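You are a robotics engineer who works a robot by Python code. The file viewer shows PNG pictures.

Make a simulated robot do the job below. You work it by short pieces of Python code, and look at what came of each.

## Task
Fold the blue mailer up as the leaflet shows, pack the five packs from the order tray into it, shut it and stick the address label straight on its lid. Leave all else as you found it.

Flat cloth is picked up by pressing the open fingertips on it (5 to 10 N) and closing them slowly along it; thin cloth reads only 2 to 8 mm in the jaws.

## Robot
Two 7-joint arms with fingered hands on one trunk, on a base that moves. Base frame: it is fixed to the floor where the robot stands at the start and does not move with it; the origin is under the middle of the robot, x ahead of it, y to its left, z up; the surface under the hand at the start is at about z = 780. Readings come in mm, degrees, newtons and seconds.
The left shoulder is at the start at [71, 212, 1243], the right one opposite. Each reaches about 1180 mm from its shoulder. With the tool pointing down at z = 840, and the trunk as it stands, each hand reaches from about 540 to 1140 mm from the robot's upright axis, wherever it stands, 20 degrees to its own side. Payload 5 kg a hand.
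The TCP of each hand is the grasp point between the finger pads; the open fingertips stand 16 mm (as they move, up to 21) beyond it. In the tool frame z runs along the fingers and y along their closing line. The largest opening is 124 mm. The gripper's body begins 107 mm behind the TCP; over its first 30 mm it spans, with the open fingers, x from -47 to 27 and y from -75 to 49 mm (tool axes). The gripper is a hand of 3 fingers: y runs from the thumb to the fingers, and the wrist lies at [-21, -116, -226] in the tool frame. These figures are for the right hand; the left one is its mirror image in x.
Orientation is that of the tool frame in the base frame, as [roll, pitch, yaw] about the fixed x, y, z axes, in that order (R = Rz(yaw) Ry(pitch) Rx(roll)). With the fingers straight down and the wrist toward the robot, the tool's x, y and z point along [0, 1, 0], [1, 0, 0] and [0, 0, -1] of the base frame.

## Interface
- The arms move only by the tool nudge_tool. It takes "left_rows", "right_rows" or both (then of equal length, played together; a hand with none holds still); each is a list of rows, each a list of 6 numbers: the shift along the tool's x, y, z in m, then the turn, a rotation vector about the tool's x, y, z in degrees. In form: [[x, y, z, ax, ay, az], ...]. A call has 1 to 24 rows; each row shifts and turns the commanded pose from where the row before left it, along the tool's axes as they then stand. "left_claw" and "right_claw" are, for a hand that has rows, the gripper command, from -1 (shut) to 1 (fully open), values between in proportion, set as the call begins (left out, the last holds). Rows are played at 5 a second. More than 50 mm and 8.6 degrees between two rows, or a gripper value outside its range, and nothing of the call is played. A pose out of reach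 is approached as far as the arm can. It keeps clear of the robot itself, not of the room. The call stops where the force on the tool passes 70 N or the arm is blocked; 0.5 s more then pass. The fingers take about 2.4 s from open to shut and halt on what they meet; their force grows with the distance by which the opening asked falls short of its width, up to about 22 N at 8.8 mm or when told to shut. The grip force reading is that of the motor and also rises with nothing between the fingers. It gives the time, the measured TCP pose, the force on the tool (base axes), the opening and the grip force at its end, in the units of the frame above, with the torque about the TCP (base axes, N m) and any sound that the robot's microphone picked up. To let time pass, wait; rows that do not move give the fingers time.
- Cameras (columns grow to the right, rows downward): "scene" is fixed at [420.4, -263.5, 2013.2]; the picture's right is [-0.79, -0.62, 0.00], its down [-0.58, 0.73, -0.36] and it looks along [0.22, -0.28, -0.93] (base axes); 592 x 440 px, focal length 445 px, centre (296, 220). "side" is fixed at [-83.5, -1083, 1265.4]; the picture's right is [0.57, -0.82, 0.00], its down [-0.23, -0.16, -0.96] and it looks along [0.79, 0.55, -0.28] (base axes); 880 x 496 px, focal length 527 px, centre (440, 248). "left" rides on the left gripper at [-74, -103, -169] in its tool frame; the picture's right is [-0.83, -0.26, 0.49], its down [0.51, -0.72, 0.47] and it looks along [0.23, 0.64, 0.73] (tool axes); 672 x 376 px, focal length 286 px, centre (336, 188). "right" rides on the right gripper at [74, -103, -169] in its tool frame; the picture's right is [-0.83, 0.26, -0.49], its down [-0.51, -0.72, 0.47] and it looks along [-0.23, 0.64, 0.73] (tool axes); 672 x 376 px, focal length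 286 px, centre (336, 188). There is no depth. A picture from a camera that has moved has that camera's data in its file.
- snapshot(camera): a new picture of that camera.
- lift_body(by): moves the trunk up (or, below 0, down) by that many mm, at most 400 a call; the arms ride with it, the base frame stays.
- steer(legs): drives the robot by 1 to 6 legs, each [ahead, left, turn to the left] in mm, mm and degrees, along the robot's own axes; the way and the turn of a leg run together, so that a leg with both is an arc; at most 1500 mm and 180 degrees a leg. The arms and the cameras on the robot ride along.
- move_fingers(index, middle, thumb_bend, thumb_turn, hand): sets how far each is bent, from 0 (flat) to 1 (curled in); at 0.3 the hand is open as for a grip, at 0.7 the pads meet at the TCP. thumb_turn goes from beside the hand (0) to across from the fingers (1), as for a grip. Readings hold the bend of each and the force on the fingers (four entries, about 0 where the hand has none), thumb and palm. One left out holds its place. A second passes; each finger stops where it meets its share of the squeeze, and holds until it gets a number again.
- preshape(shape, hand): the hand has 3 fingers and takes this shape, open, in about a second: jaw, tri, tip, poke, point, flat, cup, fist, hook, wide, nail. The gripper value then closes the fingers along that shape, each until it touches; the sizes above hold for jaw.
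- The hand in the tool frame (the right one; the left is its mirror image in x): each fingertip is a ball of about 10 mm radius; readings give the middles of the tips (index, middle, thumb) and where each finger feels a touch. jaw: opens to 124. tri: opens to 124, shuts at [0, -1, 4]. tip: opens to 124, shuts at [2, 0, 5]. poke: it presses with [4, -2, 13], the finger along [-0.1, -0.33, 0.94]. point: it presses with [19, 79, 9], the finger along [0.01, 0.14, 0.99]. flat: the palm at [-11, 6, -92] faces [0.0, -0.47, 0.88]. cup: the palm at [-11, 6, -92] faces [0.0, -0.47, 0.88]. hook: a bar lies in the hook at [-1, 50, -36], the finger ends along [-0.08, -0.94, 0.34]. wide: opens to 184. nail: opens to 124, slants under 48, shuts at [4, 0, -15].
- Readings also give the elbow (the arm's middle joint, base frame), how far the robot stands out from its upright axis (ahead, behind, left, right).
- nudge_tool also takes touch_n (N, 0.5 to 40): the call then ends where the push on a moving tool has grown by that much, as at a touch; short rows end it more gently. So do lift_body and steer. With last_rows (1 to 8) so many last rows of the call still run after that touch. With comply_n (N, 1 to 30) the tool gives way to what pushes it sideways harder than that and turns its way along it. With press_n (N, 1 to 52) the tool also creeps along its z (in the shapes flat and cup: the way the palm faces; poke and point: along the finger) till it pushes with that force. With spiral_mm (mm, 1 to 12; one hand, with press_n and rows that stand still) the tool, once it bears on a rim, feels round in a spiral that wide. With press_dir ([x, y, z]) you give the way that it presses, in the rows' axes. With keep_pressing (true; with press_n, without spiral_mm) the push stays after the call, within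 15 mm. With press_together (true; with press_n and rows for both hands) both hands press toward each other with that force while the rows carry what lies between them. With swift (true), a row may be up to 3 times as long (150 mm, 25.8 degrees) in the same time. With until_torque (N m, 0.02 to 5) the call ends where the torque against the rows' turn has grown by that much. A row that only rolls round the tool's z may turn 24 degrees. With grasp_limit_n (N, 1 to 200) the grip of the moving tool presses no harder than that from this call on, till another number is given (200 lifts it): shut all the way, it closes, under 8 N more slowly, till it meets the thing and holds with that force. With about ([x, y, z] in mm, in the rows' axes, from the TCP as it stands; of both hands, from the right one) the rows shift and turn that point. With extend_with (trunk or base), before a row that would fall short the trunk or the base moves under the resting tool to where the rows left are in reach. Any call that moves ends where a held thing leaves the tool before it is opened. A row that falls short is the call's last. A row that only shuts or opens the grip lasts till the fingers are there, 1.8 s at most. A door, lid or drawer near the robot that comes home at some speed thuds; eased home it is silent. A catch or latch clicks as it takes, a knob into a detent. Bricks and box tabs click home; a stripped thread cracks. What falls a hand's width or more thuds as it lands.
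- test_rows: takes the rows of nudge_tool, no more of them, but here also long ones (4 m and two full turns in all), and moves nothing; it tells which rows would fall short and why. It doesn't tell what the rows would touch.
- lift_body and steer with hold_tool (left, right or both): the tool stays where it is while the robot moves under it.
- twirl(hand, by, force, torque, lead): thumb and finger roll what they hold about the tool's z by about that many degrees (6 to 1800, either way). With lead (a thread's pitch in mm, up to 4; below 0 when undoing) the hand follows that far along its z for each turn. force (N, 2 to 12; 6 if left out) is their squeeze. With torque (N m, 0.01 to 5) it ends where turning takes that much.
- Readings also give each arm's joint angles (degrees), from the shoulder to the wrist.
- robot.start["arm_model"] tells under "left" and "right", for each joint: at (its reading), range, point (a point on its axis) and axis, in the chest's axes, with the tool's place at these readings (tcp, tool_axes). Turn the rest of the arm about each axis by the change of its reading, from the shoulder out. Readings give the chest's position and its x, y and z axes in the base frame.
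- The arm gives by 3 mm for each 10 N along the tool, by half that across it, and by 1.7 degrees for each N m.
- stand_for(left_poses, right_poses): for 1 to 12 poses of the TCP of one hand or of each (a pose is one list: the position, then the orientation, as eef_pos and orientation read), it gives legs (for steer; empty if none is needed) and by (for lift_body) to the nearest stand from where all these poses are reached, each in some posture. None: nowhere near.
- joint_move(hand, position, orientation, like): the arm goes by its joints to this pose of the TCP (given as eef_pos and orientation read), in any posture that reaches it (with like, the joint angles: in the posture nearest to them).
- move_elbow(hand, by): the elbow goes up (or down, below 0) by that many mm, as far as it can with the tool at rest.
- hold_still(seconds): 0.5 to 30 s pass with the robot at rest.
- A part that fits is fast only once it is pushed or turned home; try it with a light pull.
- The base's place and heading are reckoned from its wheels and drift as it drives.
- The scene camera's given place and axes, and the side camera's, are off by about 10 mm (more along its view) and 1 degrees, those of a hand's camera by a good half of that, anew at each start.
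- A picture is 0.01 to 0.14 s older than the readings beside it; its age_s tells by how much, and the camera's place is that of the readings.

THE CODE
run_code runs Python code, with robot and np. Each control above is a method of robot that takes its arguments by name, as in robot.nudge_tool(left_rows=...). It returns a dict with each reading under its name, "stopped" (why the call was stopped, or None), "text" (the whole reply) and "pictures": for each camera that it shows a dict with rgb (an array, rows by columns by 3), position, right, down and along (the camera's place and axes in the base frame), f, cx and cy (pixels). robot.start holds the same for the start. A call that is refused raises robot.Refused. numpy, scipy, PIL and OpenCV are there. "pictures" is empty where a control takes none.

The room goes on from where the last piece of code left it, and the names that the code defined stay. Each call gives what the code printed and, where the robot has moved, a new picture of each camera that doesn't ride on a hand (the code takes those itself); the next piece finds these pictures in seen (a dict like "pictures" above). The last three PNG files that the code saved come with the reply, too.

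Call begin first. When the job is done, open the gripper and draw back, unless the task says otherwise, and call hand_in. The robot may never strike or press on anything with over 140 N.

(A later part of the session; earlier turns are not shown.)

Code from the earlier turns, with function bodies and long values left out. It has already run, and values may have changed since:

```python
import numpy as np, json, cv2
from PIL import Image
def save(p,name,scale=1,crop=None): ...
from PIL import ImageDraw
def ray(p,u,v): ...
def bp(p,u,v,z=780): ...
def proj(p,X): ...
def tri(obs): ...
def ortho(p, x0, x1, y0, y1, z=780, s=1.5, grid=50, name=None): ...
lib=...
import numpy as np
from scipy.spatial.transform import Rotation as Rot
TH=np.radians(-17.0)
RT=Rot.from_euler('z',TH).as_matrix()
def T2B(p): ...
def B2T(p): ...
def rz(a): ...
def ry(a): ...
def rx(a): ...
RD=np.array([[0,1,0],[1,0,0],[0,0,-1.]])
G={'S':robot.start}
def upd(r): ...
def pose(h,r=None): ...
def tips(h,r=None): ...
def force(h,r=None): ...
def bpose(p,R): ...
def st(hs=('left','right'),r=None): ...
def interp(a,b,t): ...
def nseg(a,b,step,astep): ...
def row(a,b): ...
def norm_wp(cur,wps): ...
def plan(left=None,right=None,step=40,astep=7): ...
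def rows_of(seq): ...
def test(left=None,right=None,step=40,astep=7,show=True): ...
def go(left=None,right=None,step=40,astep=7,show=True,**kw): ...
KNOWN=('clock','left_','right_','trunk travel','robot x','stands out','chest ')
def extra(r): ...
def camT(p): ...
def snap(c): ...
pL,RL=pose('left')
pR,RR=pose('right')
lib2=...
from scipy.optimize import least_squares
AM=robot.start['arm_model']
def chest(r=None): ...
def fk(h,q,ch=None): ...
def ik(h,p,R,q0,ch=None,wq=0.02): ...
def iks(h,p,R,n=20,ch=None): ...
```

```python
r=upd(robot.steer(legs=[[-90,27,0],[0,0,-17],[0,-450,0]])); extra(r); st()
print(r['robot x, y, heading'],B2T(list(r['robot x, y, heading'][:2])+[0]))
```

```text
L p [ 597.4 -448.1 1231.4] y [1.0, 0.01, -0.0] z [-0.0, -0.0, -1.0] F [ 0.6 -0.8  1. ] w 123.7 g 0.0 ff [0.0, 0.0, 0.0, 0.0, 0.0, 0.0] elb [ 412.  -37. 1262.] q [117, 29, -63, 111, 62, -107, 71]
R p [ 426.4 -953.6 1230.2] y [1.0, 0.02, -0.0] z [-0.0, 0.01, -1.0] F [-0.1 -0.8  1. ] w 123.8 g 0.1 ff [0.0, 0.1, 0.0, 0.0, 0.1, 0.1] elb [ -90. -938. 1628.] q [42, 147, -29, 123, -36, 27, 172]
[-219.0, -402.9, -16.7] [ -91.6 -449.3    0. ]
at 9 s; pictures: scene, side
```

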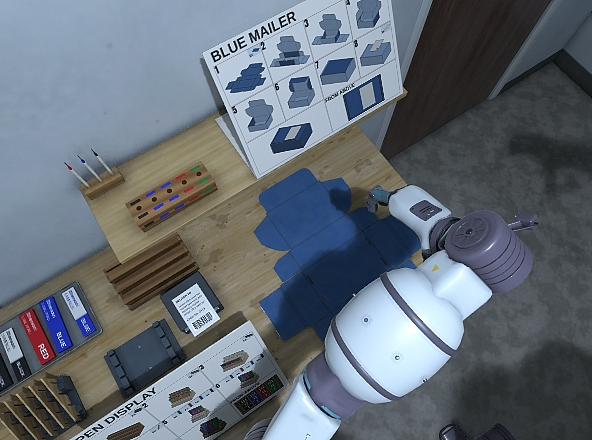

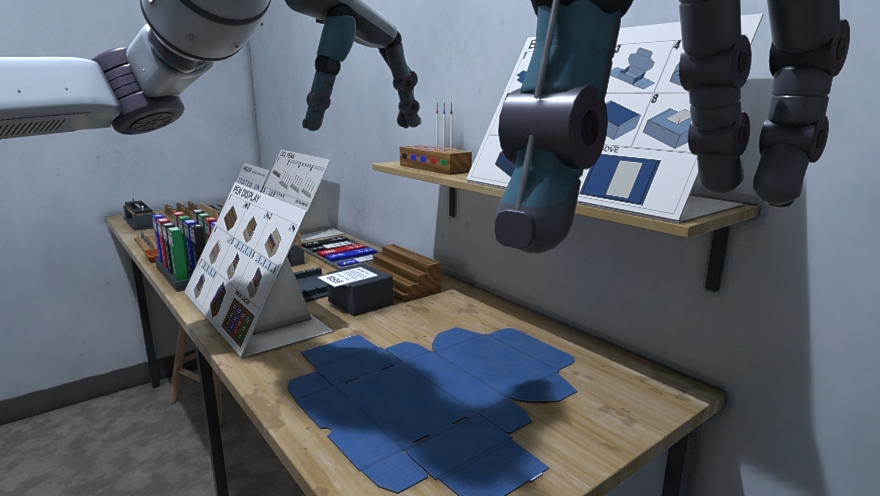

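```python
def jm(h,p,R,like=None):
    b=bpose(p,R)
    kw={} if like is None else {'like':[float(x) for x in like]}
    r=upd(robot.joint_move(hand=h,position=b[:3],orientation=b[3:],**kw)); extra(r); st(h); return r
tp=np.array([520,-880,1130.]);tR=rz(20)@ry(-15)@RD
sol=iks('right',tp,tR,25)
for m,q,e in sol: print(round(m),q.round(),e.round())
```

```text
20 [-35.  84.  74. 124.  84. -50.  13.] [  -26. -1142.  1229.]
20 [-40.  84.  78. 124.  85. -50.  13.] [  -27. -1142.  1233.]
20 [ -4.  82.  46. 124.  83. -55.  12.] [  -18. -1140.  1197.]
20 [  1.  81.  42. 124.  82. -56.  12.] [  -16. -1139.  1189.]
20 [ 22.  74.  25. 124.  79. -64.  10.] [    5. -1127.  1127.]
20 [ 32.  67.  21. 124.  76. -73.   8.] [   30. -1107.  1072.]
20 [ 67. 100. -36. 124.  89. -39.  13.] [  -38. -1137.  1312.]
15 [ 30. 132. -22. 124. -11.   5. 129.] [   -0. -1027.  1555.]
14 [ 29. 133. -22. 124.   9.   5. 109.] [    4. -1020.  1564.]
10 [ 26. 137. -23. 124.  51.   7.  70.] [  17. -996. 1587.]
9 [  26.  138.  -23.  124. -127.   -8. -112.] [  18. -995. 1588.]
5 [  75.   99.  -42.  124.  -92.   41. -167.] [  -36. -1139.  1296.]
5 [  98.   96.  -63.  124.  -94.   45. -167.] [  -33. -1142.  1266.]
3 [  14.   78.   31.  124.  -99.   60. -169.] [   -7. -1134.  1158.]
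3 [  56.   30.   28.  124.   55. -112.   -9.] [ 208. -915.  907.]
3 [167.  -8. 126. 124. 104.  74.  49.] [ 301. -621. 1597.]
3 [  14.   78.   31.  124.  -99.   60. -169.] [   -7. -1134.  1158.]
3 [ 167.   -8.  126.  124.  -76.  -74. -131.] [ 301. -621. 1597.]
3 [167.  -8. 126. 124. 104.  74.  49.] [ 301. -621. 1597.]
3 [ 141.  -20.  102.  124.  -62. -102. -121.] [ 404. -530. 1424.]
3 [141. -20. 102. 124. 118. 102.  59.] [ 404. -530. 1424.]
3 [141. -20. 102. 124. 118. 102.  59.] [ 404. -530. 1424.]
at 9 s; pictures: none, as the robot has not moved
```

```python
tp=np.array([520,-880,1200.])
jm('right',tp,tR,[67,80,-36,124,80,-50,13])
p=snap('right');save(p,'r.png',2)
```

```text
R p [ 520.8 -880.9 1198.9] y [0.91, 0.33, 0.26] z [0.24, 0.09, -0.97] F [1.3 0.1 0.9] w 123.8 g 0.0 ff [0.1, 0.0, 0.0, 0.0, 0.1, 0.0] elb [  -27. -1141.  1290.] q [78, 96, -35, 122, 93, -51, 12]
at 14 s; pictures: scene, side, r.png
```

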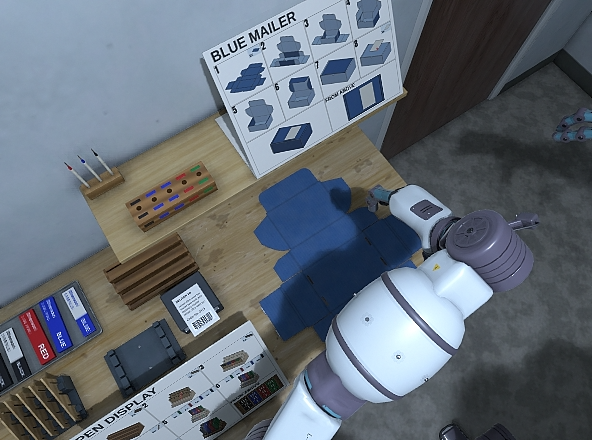

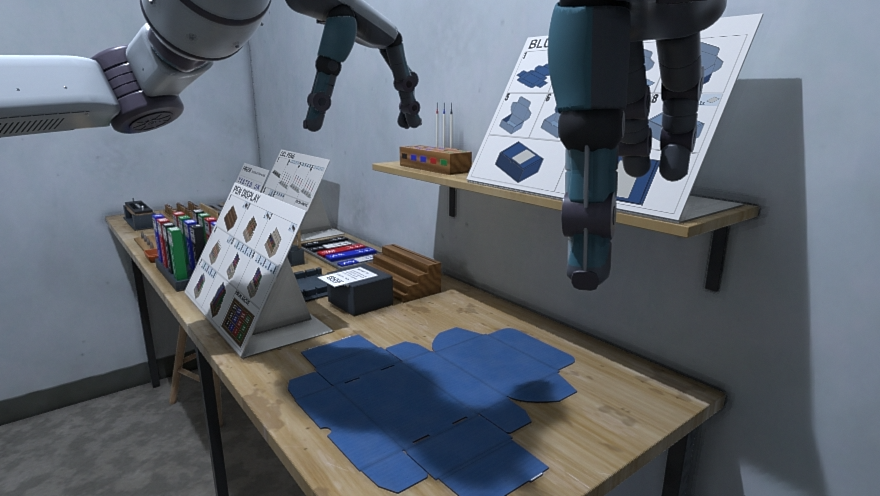

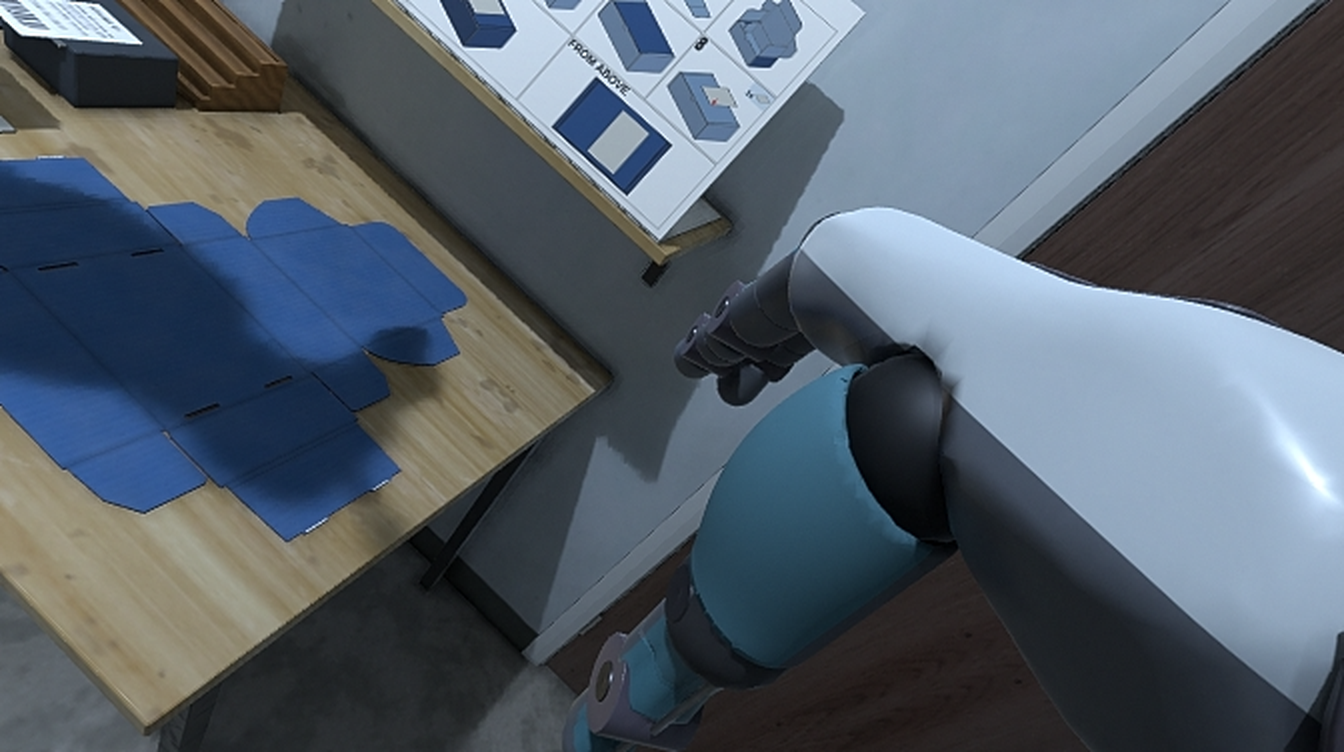

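```python
CAM={'left':dict(position=np.array([-74,-103,-169.]),right=np.array([-0.83,-0.26,0.49]),down=np.array([0.51,-0.72,0.47]),along=np.array([0.23,0.64,0.73])),
     'right':dict(position=np.array([74,-103,-169.]),right=np.array([-0.83,0.26,-0.49]),down=np.array([-0.51,-0.72,0.47]),along=np.array([-0.23,0.64,0.73]))}
def view(h,X,dist,R,pix):
    c=dict(CAM[h],f=286,cx=336,cy=188);o,d=ray(c,*pix)
    return np.array(X,float)-R@(o+d*dist)
R=rz(-10)@ry(-50)@RD
pv=view('right',[965,-520,1260],340,R,(220,170));print(pv, pv+R@[0,72,15],pv+R@[0,-72,15],pv+R@[0,70,-100])
test(left=[([560,-130,1230],rz(-20)@ry(-15)@RD)],right=[(pv,R)])
```

```text
[ 807.8 -611.8 1272.4] [ 864.7 -621.9 1317.9] [ 773.5 -605.8 1207.6] [ 776.7 -606.3 1390.3]
every row is in reach
left fingertips at the last pose, as now bent (base frame): [[548.0, -337.0, 1245.0], [564.0, -318.0, 1245.0], [443.0, -246.0, 1210.0]]
right fingertips at the last pose, as now bent (base frame): [[641.0, -835.0, 1325.0], [631.0, -858.0, 1325.0], [554.0, -800.0, 1217.0]]
at 14 s; pictures: scene, side
```

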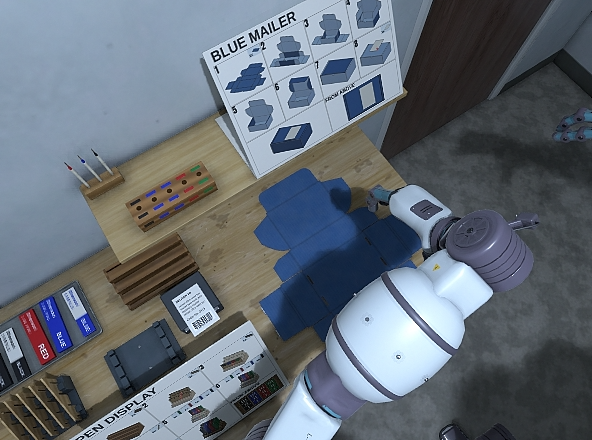

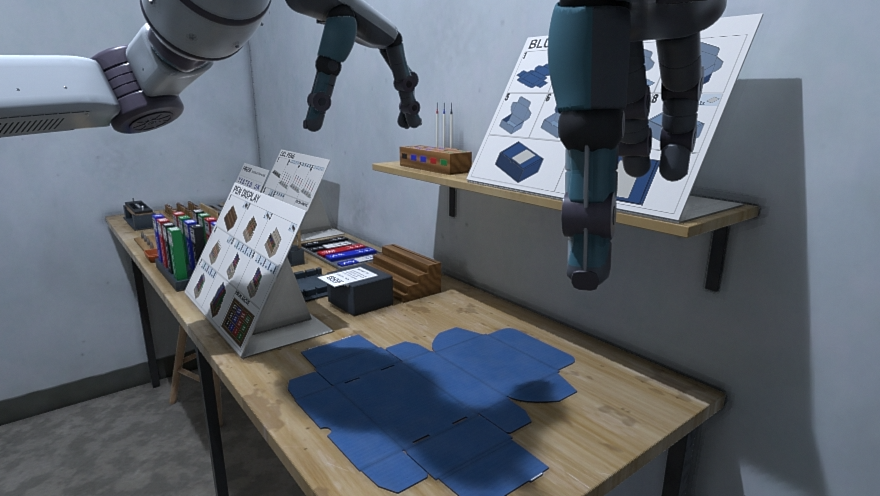

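```python
go(left=[([560,-130,1230],rz(-20)@ry(-15)@RD)])
go(right=[(pv+[0,-30,30],R)])
def plane_view(p,O,ex,ey,W,H,s=2,name=None):
    xx,yy=np.meshgrid(np.arange(int(W*s))/s,np.arange(int(H*s))/s)
    P=np.array(O,float)+xx[...,None]*np.array(ex)+yy[...,None]*np.array(ey)
    uv=proj(p,P).astype(np.float32)
    im=Image.fromarray(cv2.remap(p['rgb'],uv[...,0],uv[...,1],cv2.INTER_CUBIC))
    if name: im.save(name)
    return im
TL=B2T([904.2,-606.5,1373.2]);BL=B2T([765.6,-559.9,1111.3]);ey=(BL-TL)/np.linalg.norm(BL-TL)
p=snap('right');plane_view(p,TL+[0,20,0]-ey*20,[0,-1,0],ey,470,340,3,'a.png')
go(right=[(pv+[40,80,60],R)])
p=snap('right');plane_view(p,TL+[0,20,0]-ey*20,[0,-1,0],ey,470,340,3,'b.png')
```

```text
>> left joints allow a turn about the tool's z of: [200.0, -140.0]
L p [ 561.4 -128.8 1230.9] y [0.91, -0.33, 0.26] z [0.25, -0.09, -0.97] F [-0.2  0.4  0. ] w 123.7 g 0.0 ff [0.0, 0.0, 0.0, 0.1, 0.0, 0.0] elb [ 112.  223. 1231.] q [100, 77, -48, 124, 79, -67, 27]
   >> right joints allow a turn about the tool's z of: [120.0, -240.0]
R p [ 808.4 -642.8 1300.2] y [0.63, -0.11, 0.77] z [0.75, -0.13, -0.64] F [ 0.4 -0.3 -0.1] w 123.9 g 0.1 ff [0.1, 0.1, 0.0, 0.1, 0.0, 0.1] elb [ 355. -931. 1116.] q [94, 37, -45, 109, 4, -77, 54]
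   >> right joints allow a turn about the tool's z of: [110.0, -230.0]
R p [ 847.8 -531.9 1333.5] y [0.63, -0.12, 0.76] z [0.75, -0.14, -0.65] F [ 0.  -0.7 -0.5] w 123.9 g 0.1 ff [0.0, 0.0, 0.1, 0.0, 0.1, 0.0] elb [ 419. -829. 1147.] q [101, 24, -50, 98, -1, -81, 54]
at 21 s; pictures: scene, side, a.png, b.png
```

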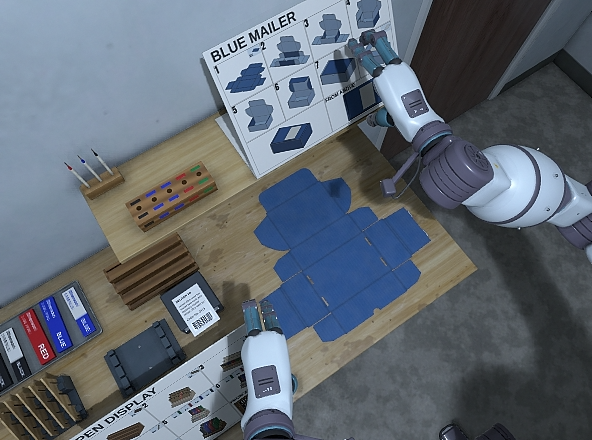

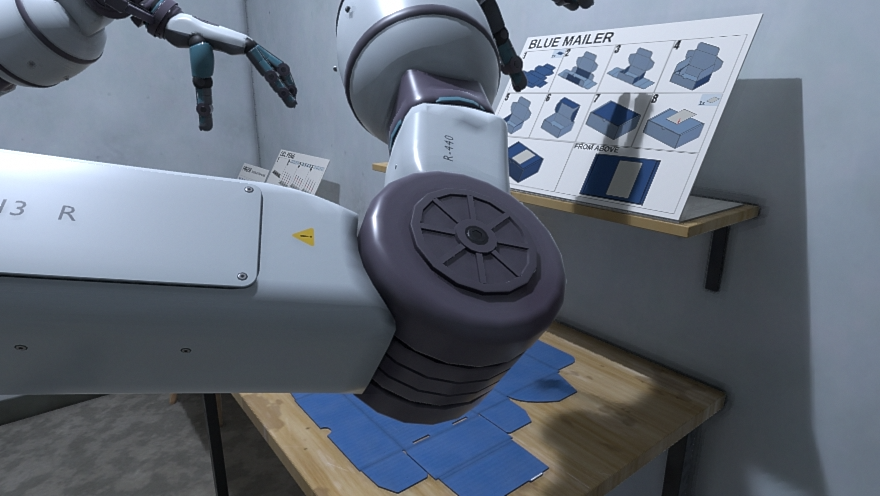

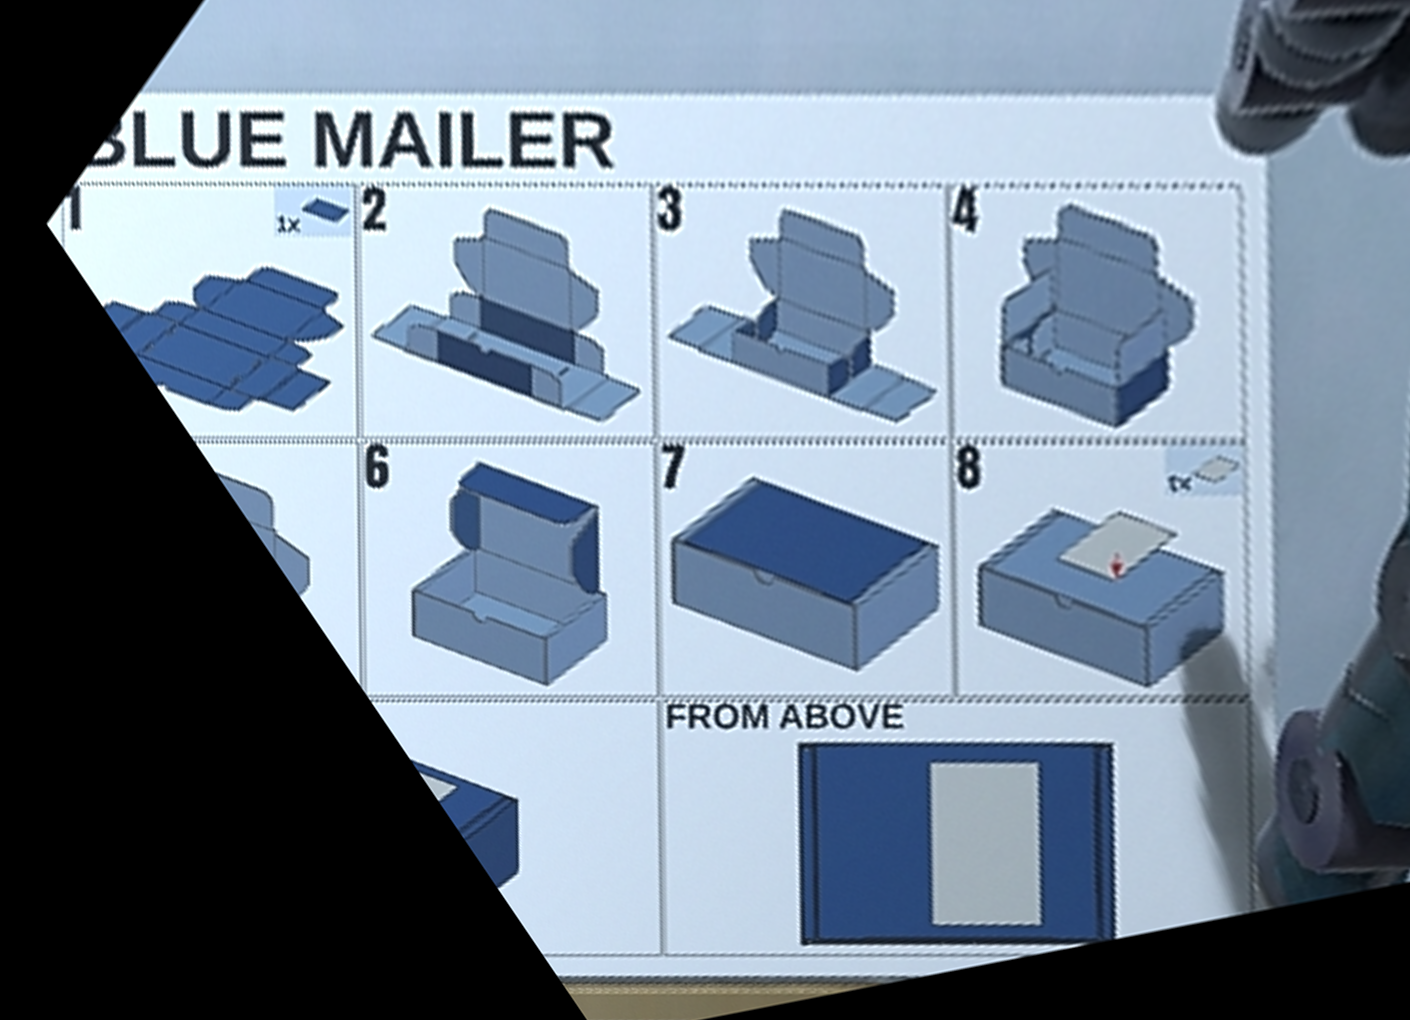

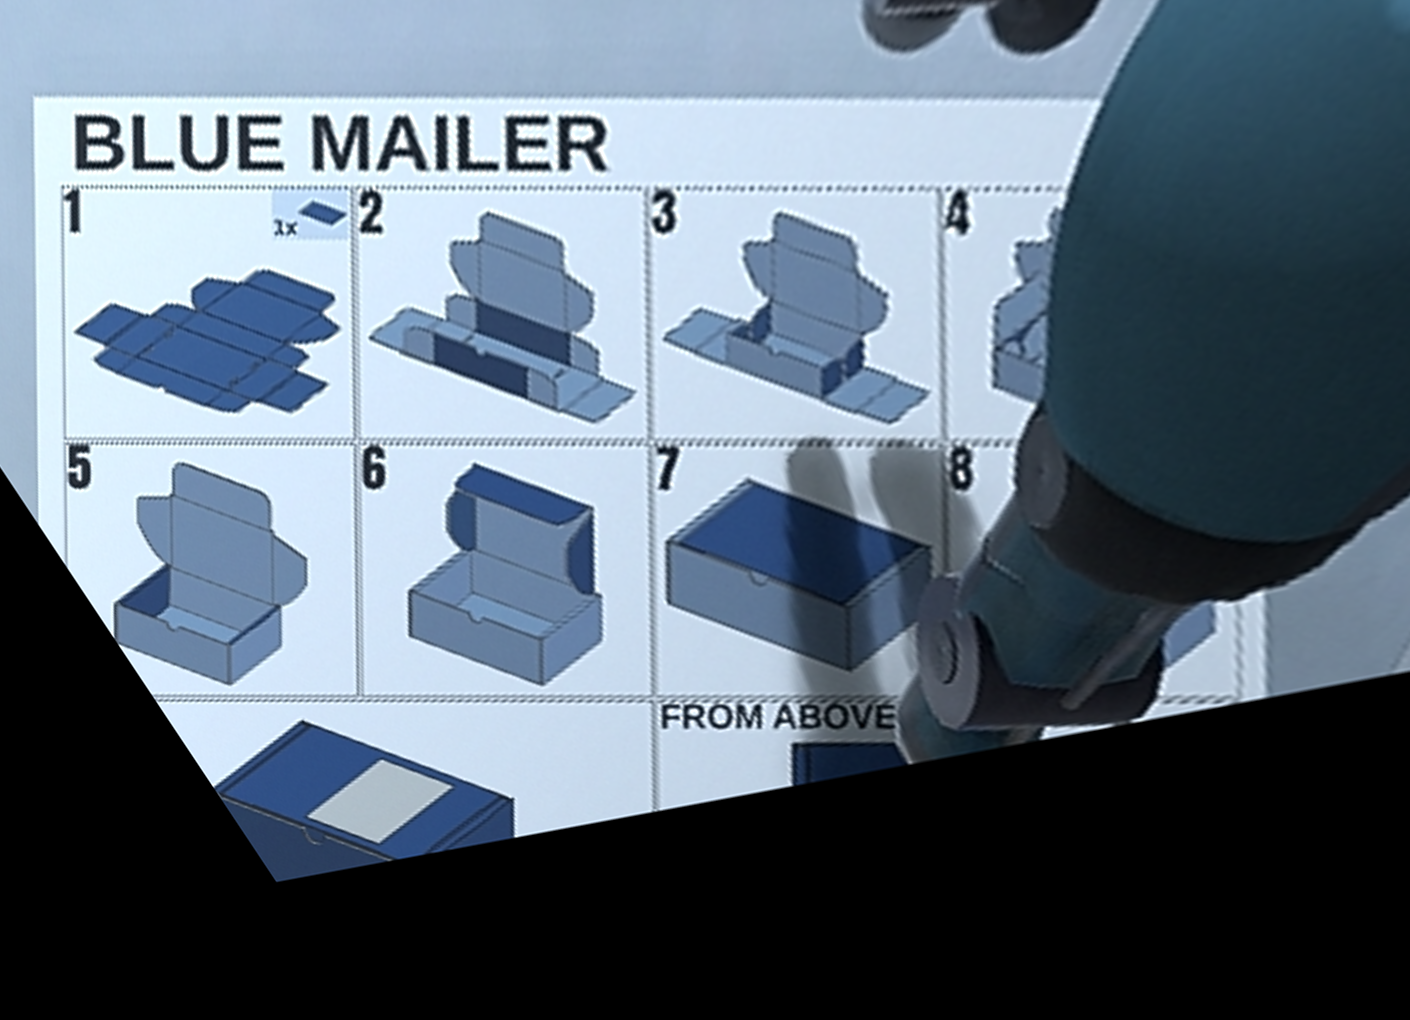

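```python
R=rz(0)@ry(-5)@RD
go(right=[([650,-600,1300],None),([650,-600,1120],R)])
pa=snap('right');save(pa,'r.png',2)
ortho(pa,440,1020,-780,-100,z=783,s=2,name='a.png')
go(right=[([680,-720,1020],R)])
pb=snap('right')
ortho(pb,440,1020,-780,-100,z=783,s=2,name='b.png')
```

```text
>> right joints allow a turn about the tool's z of: [130.0, -220.0]
R p [ 651.9 -601.7 1119.6] y [1.0, 0.01, 0.09] z [0.09, -0.0, -1.0] F [ 0.4 -1.  -0.4] w 123.9 g 0.1 ff [0.1, 0.0, 0.0, 0.1, 0.0, 0.0] elb [ 337. -927. 1064.] q [86, 36, -38, 117, 40, -104, 47]
   >> right joints allow a turn about the tool's z of: [120.0, -210.0]
R p [ 678.7 -721.3 1021.2] y [1.0, -0.0, 0.09] z [0.09, 0.0, -1.0] F [ 0.5 -0.   0. ] w 123.9 g 0.0 ff [0.0, 0.0, 0.1, 0.0, 0.0, 0.1] elb [  247. -1003.  1035.] q [73, 48, -34, 113, 41, -87, 40]
at 26 s; pictures: scene, side, r.png, a.png, b.png
```

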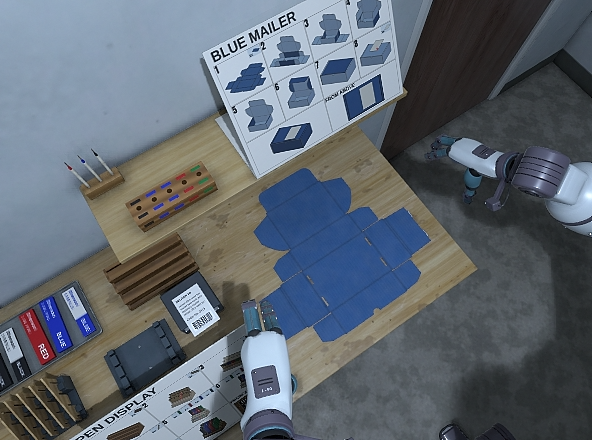

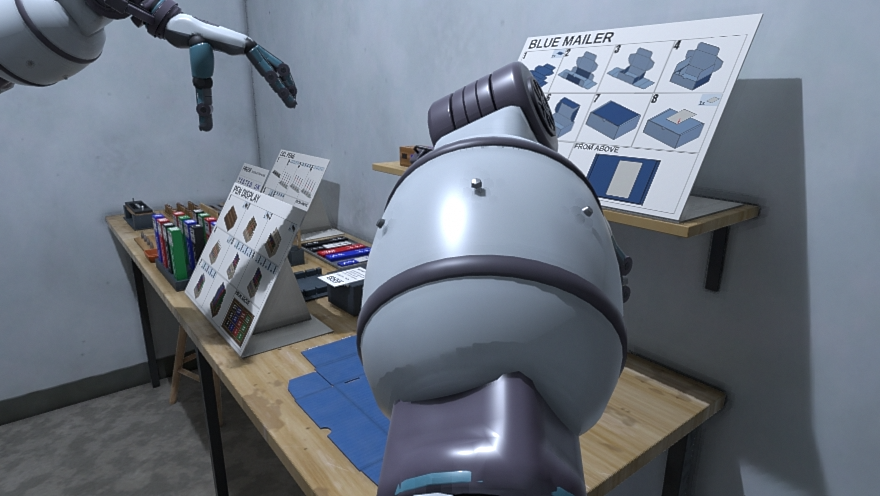

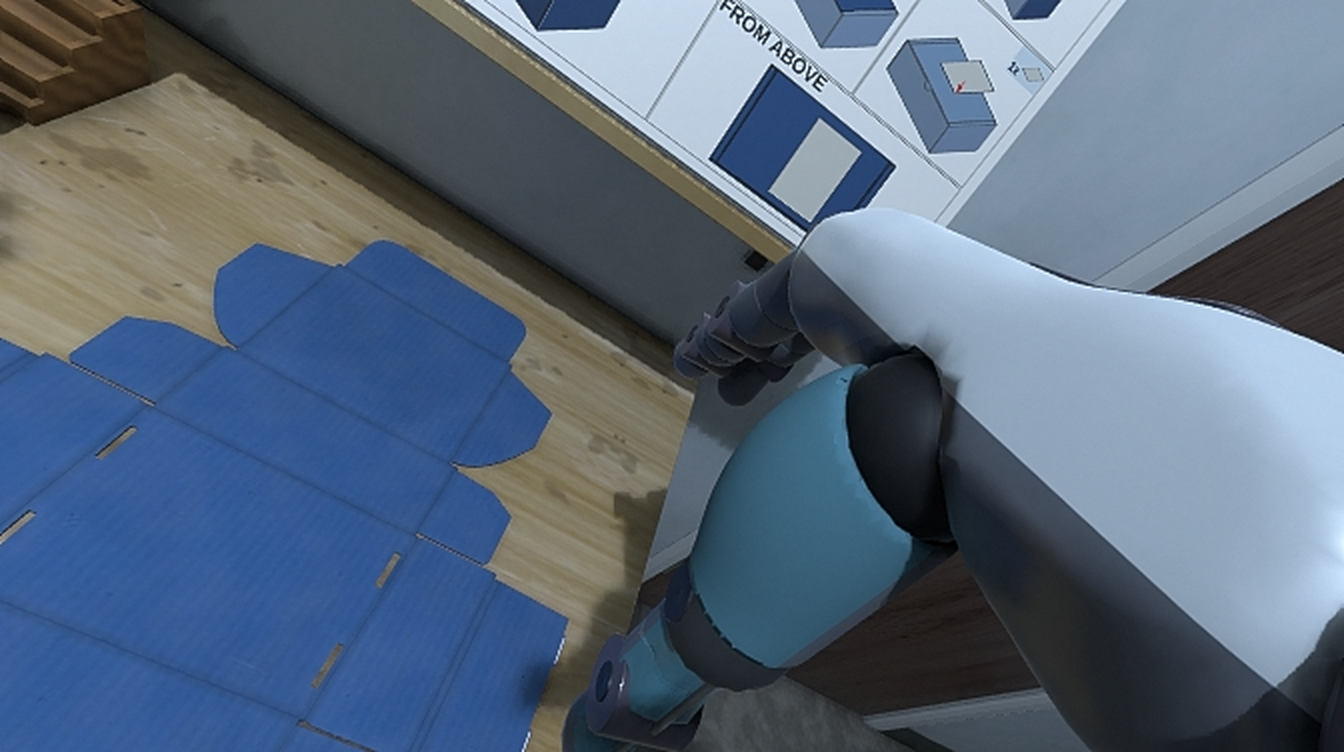

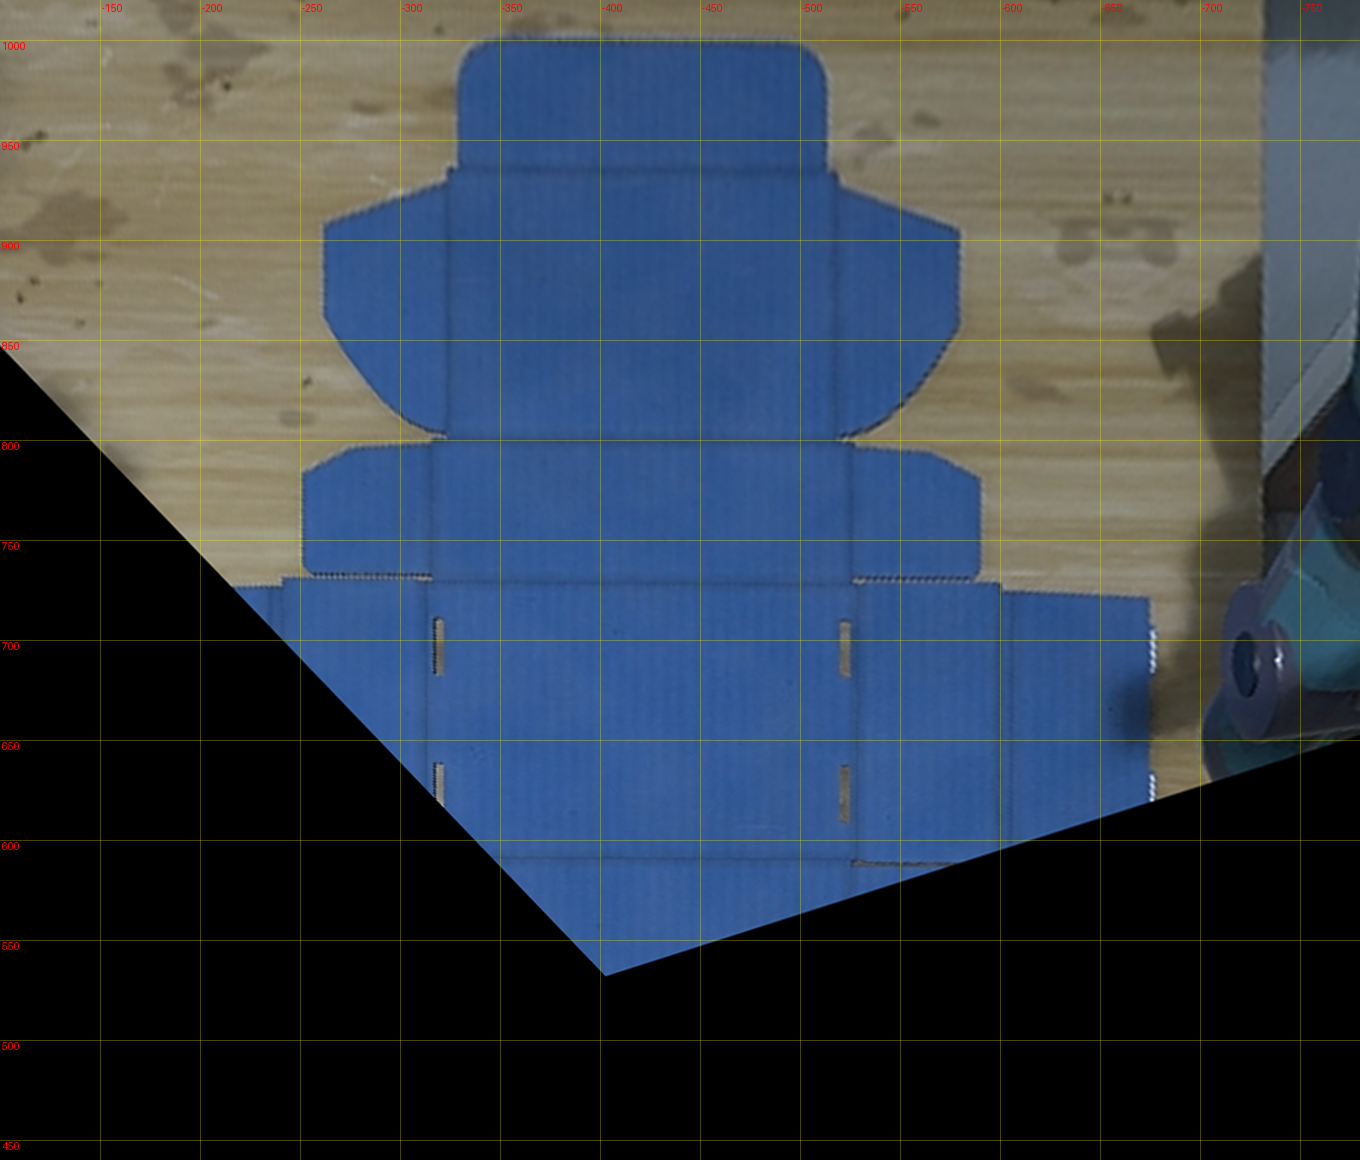

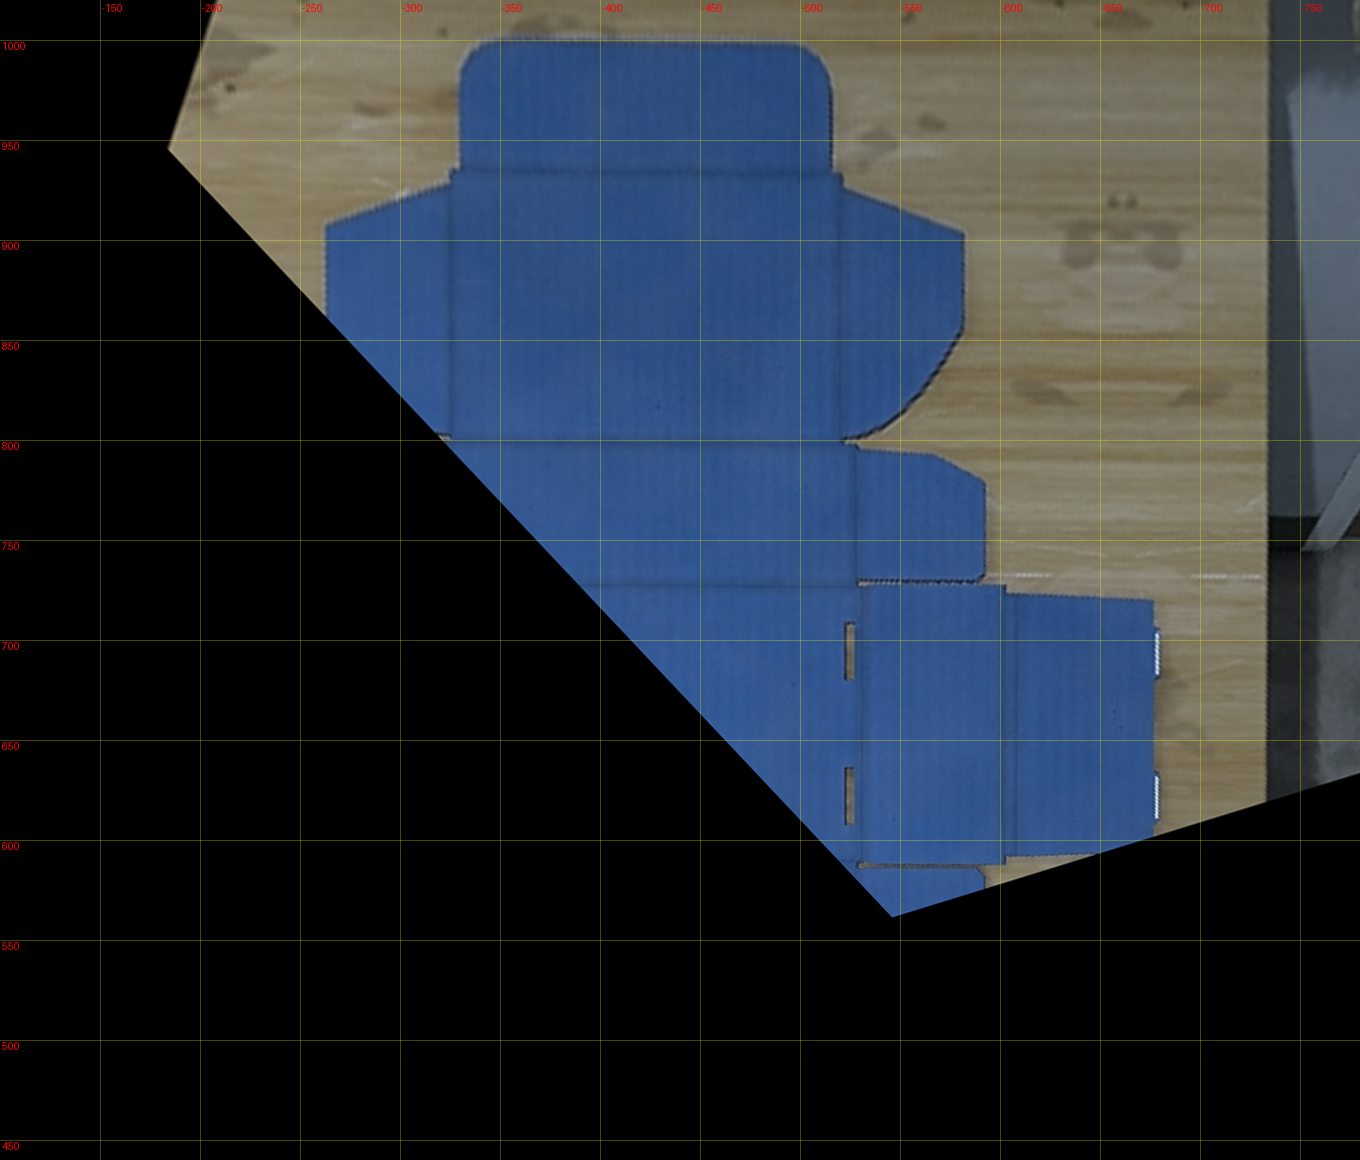

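```python
R=rz(-38)@RD
go(right=[([600,-690,1060],None),([560,-660,1060],R)])
def toolview(p,h,name=None,s=2,x=0):
    pp,RR=pose(h)
    im=plane_view(p,pp+RR@[x,150,-200],-RR[:,1],RR[:,2],300,250,s)
    d=ImageDraw.Draw(im,'RGBA')
    for y in range(-150,151,50): d.line([((150-y)*s,0),((150-y)*s,im.height)],fill=(255,255,0,90));d.text(((150-y)*s+2,2),str(y),fill='red')
    for z in range(-200,51,50): d.line([(0,(z+200)*s),(im.width,(z+200)*s)],fill=(255,255,0,90));d.text((2,(z+200)*s),str(z),fill='red')
    return im
def sheet(ims,cols,name):
    w=max(i.width for i in ims);h=max(i.height for i in ims);rows=(len(ims)+cols-1)//cols
    o=Image.new('RGB',(w*cols,h*rows))
    for k,i in enumerate(ims): o.paste(i,((k%cols)*w,(k//cols)*h))
    o.save(name)
def claw(h,v,n=2,**kw):
    r=upd(robot.nudge_tool(**{h+'_rows':[[0]*6]*n,h+'_claw':v},**kw)); return r
def shape(h,sh):
    return upd(robot.preshape(shape=sh,hand=h))
p=snap('side');save(p,'a.png',1.5)
```

```text
>> right joints allow a turn about the tool's z of: [70.0, -270.0]
R p [ 560.3 -658.9 1058.1] y [0.79, -0.61, 0.0] z [0.0, 0.0, -1.0] F [0.5 0.6 0.2] w 123.9 g 0.1 ff [0.1, 0.1, 0.0, 0.0, 0.0, 0.0] elb [  308. -1007.  1173.] q [102, 50, -67, 127, 51, -115, 99]
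at 29 s; pictures: scene, side, a.png
```

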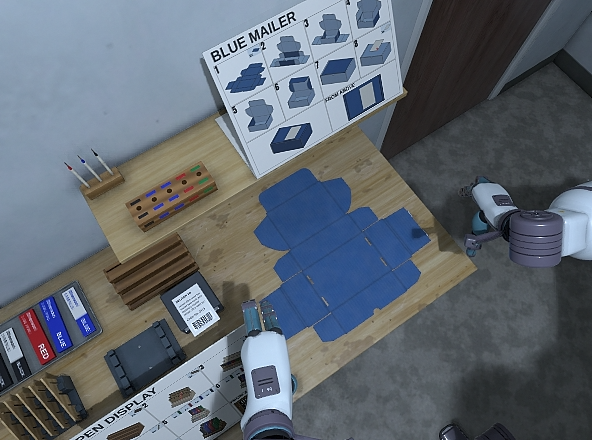

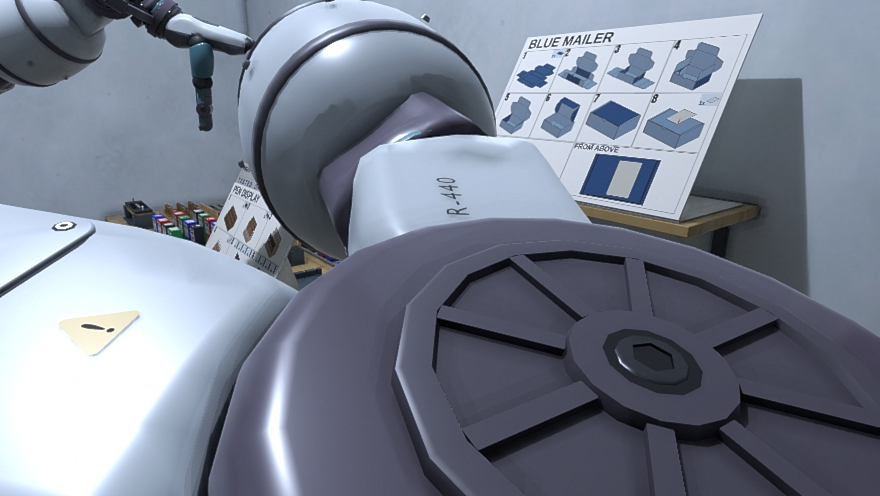

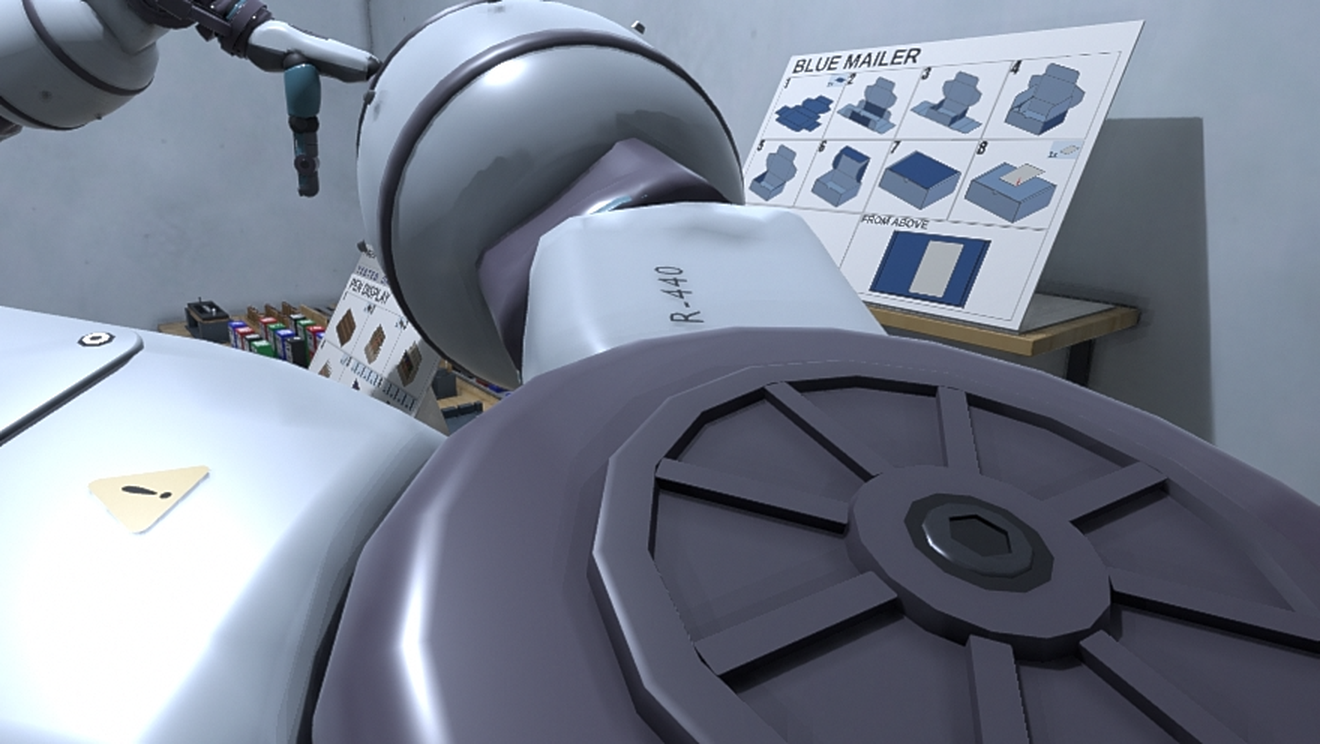

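```python
R=rz(80)@ry(-55)@RD
pv=view('right',[620,-330,1130],370,R,(190,170));print(pv)
r=test(left=[([620,-330,1080],RD)],right=[([600,-720,1100],RD),(pv,R)])
```

```text
[ 737.8 -516.9 1148. ]
every row is in reach
left fingertips at the last pose, as now bent (base frame): [[561.0, -526.0, 1075.0], [570.0, -502.0, 1074.0], [427.0, -475.0, 1077.0]]
right fingertips at the last pose, as now bent (base frame): [[566.0, -666.0, 1203.0], [589.0, -677.0, 1204.0], [536.0, -745.0, 1088.0]]
at 29 s; pictures: scene, side
```

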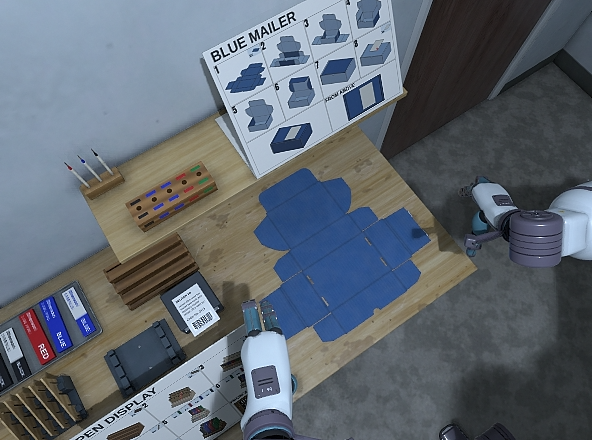

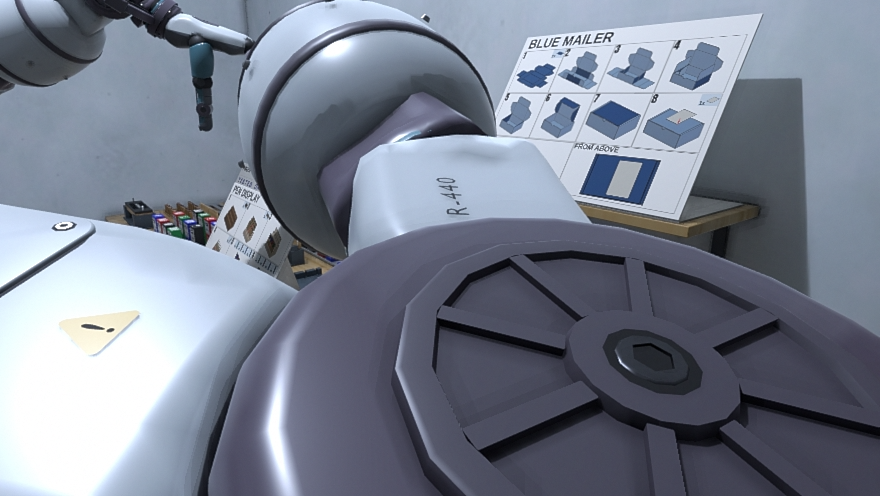

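```python
go(right=[([600,-740,1100],RD),(pv+[-10,-10,-20],R)])
go(left=[([600,-330,1200],None),([620,-330,1060],RD)])
ims=[];HS={}
def rec(name,h='left'):
    p=snap('right');im=toolview(p,h,s=1.6);ImageDraw.Draw(im).text((30,20),name,fill='yellow');ims.append(im);HS[name]=(p,G['S'])
    print(name,G['S'][h+'_fingertips'],G['S'][h+'_bend'],G['S'][h+'_width'])
rec('jaw open')
claw('left',-1,12);rec('jaw shut')
shape('left','nail');claw('left',-0.3,10);rec('nail 43')
claw('left',-1,8);rec('nail shut')
shape('left','poke');rec('poke')
shape('left','point');rec('point')
sheet(ims,3,'a.png')
save(HS['nail 43'][0],'b.png',2)
```

```text
>> right joints allow a turn about the tool's z of: [50.0, -120.0]
R p [ 726.8 -524.7 1129.6] y [0.1, 0.56, 0.82] z [0.13, 0.81, -0.57] F [-0.   0.4  0.6] w 123.9 g 0.0 ff [0.1, 0.0, 0.0, 0.0, 0.0, 0.0] elb [ 315. -932. 1024.] q [80, 37, -37, 83, 134, -56, -67]
   >> left joints allow a turn about the tool's z of: [230.0, -110.0]
L p [ 619.7 -330.2 1058.3] y [1.0, -0.0, 0.0] z [0.0, 0.0, -1.0] F [0.2 0.6 0.8] w 123.7 g 0.2 ff [0.1, 0.0, 0.1, 0.1, 0.0, 0.0] elb [ 329.   79. 1161.] q [102, 45, -66, 119, 52, -92, 65]
jaw open [[-9.0, 71.5, 3.9], [15.3, 71.9, 5.0], [-0.6, -72.0, 2.1]] [0.3, 0.3, 0.3, 0.97] 123.7
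jaw shut [[-7.0, 4.6, 4.8], [15.2, 1.6, 3.4], [0.9, -5.3, 2.9]] [0.71, 0.72, 0.7, 1.0] 0.0
nail 43 [[-3.7, 32.1, -15.0], [13.2, -4.5, -56.7], [-2.8, -33.3, -16.2]] [0.66, 0.93, 0.48, 1.0] 43.4
nail shut [[-6.8, 5.1, -15.8], [12.9, -4.8, -70.2], [-1.7, -8.4, -16.5]] [0.76, 1.0, 0.55, 1.0] 0.0
poke [[-3.4, 8.7, 6.9], [12.8, -3.9, -50.1], [-14.1, -1.6, -44.9]] [0.65, 0.9, 1.0, 0.94] 0.0
point [[-18.7, 78.1, 0.9], [14.2, -8.6, -63.5], [-24.1, 40.2, -32.4]] [0.25, 0.97, 0.99, 0.64] 0.0
at 55 s; pictures: scene, side, a.png, b.png
```

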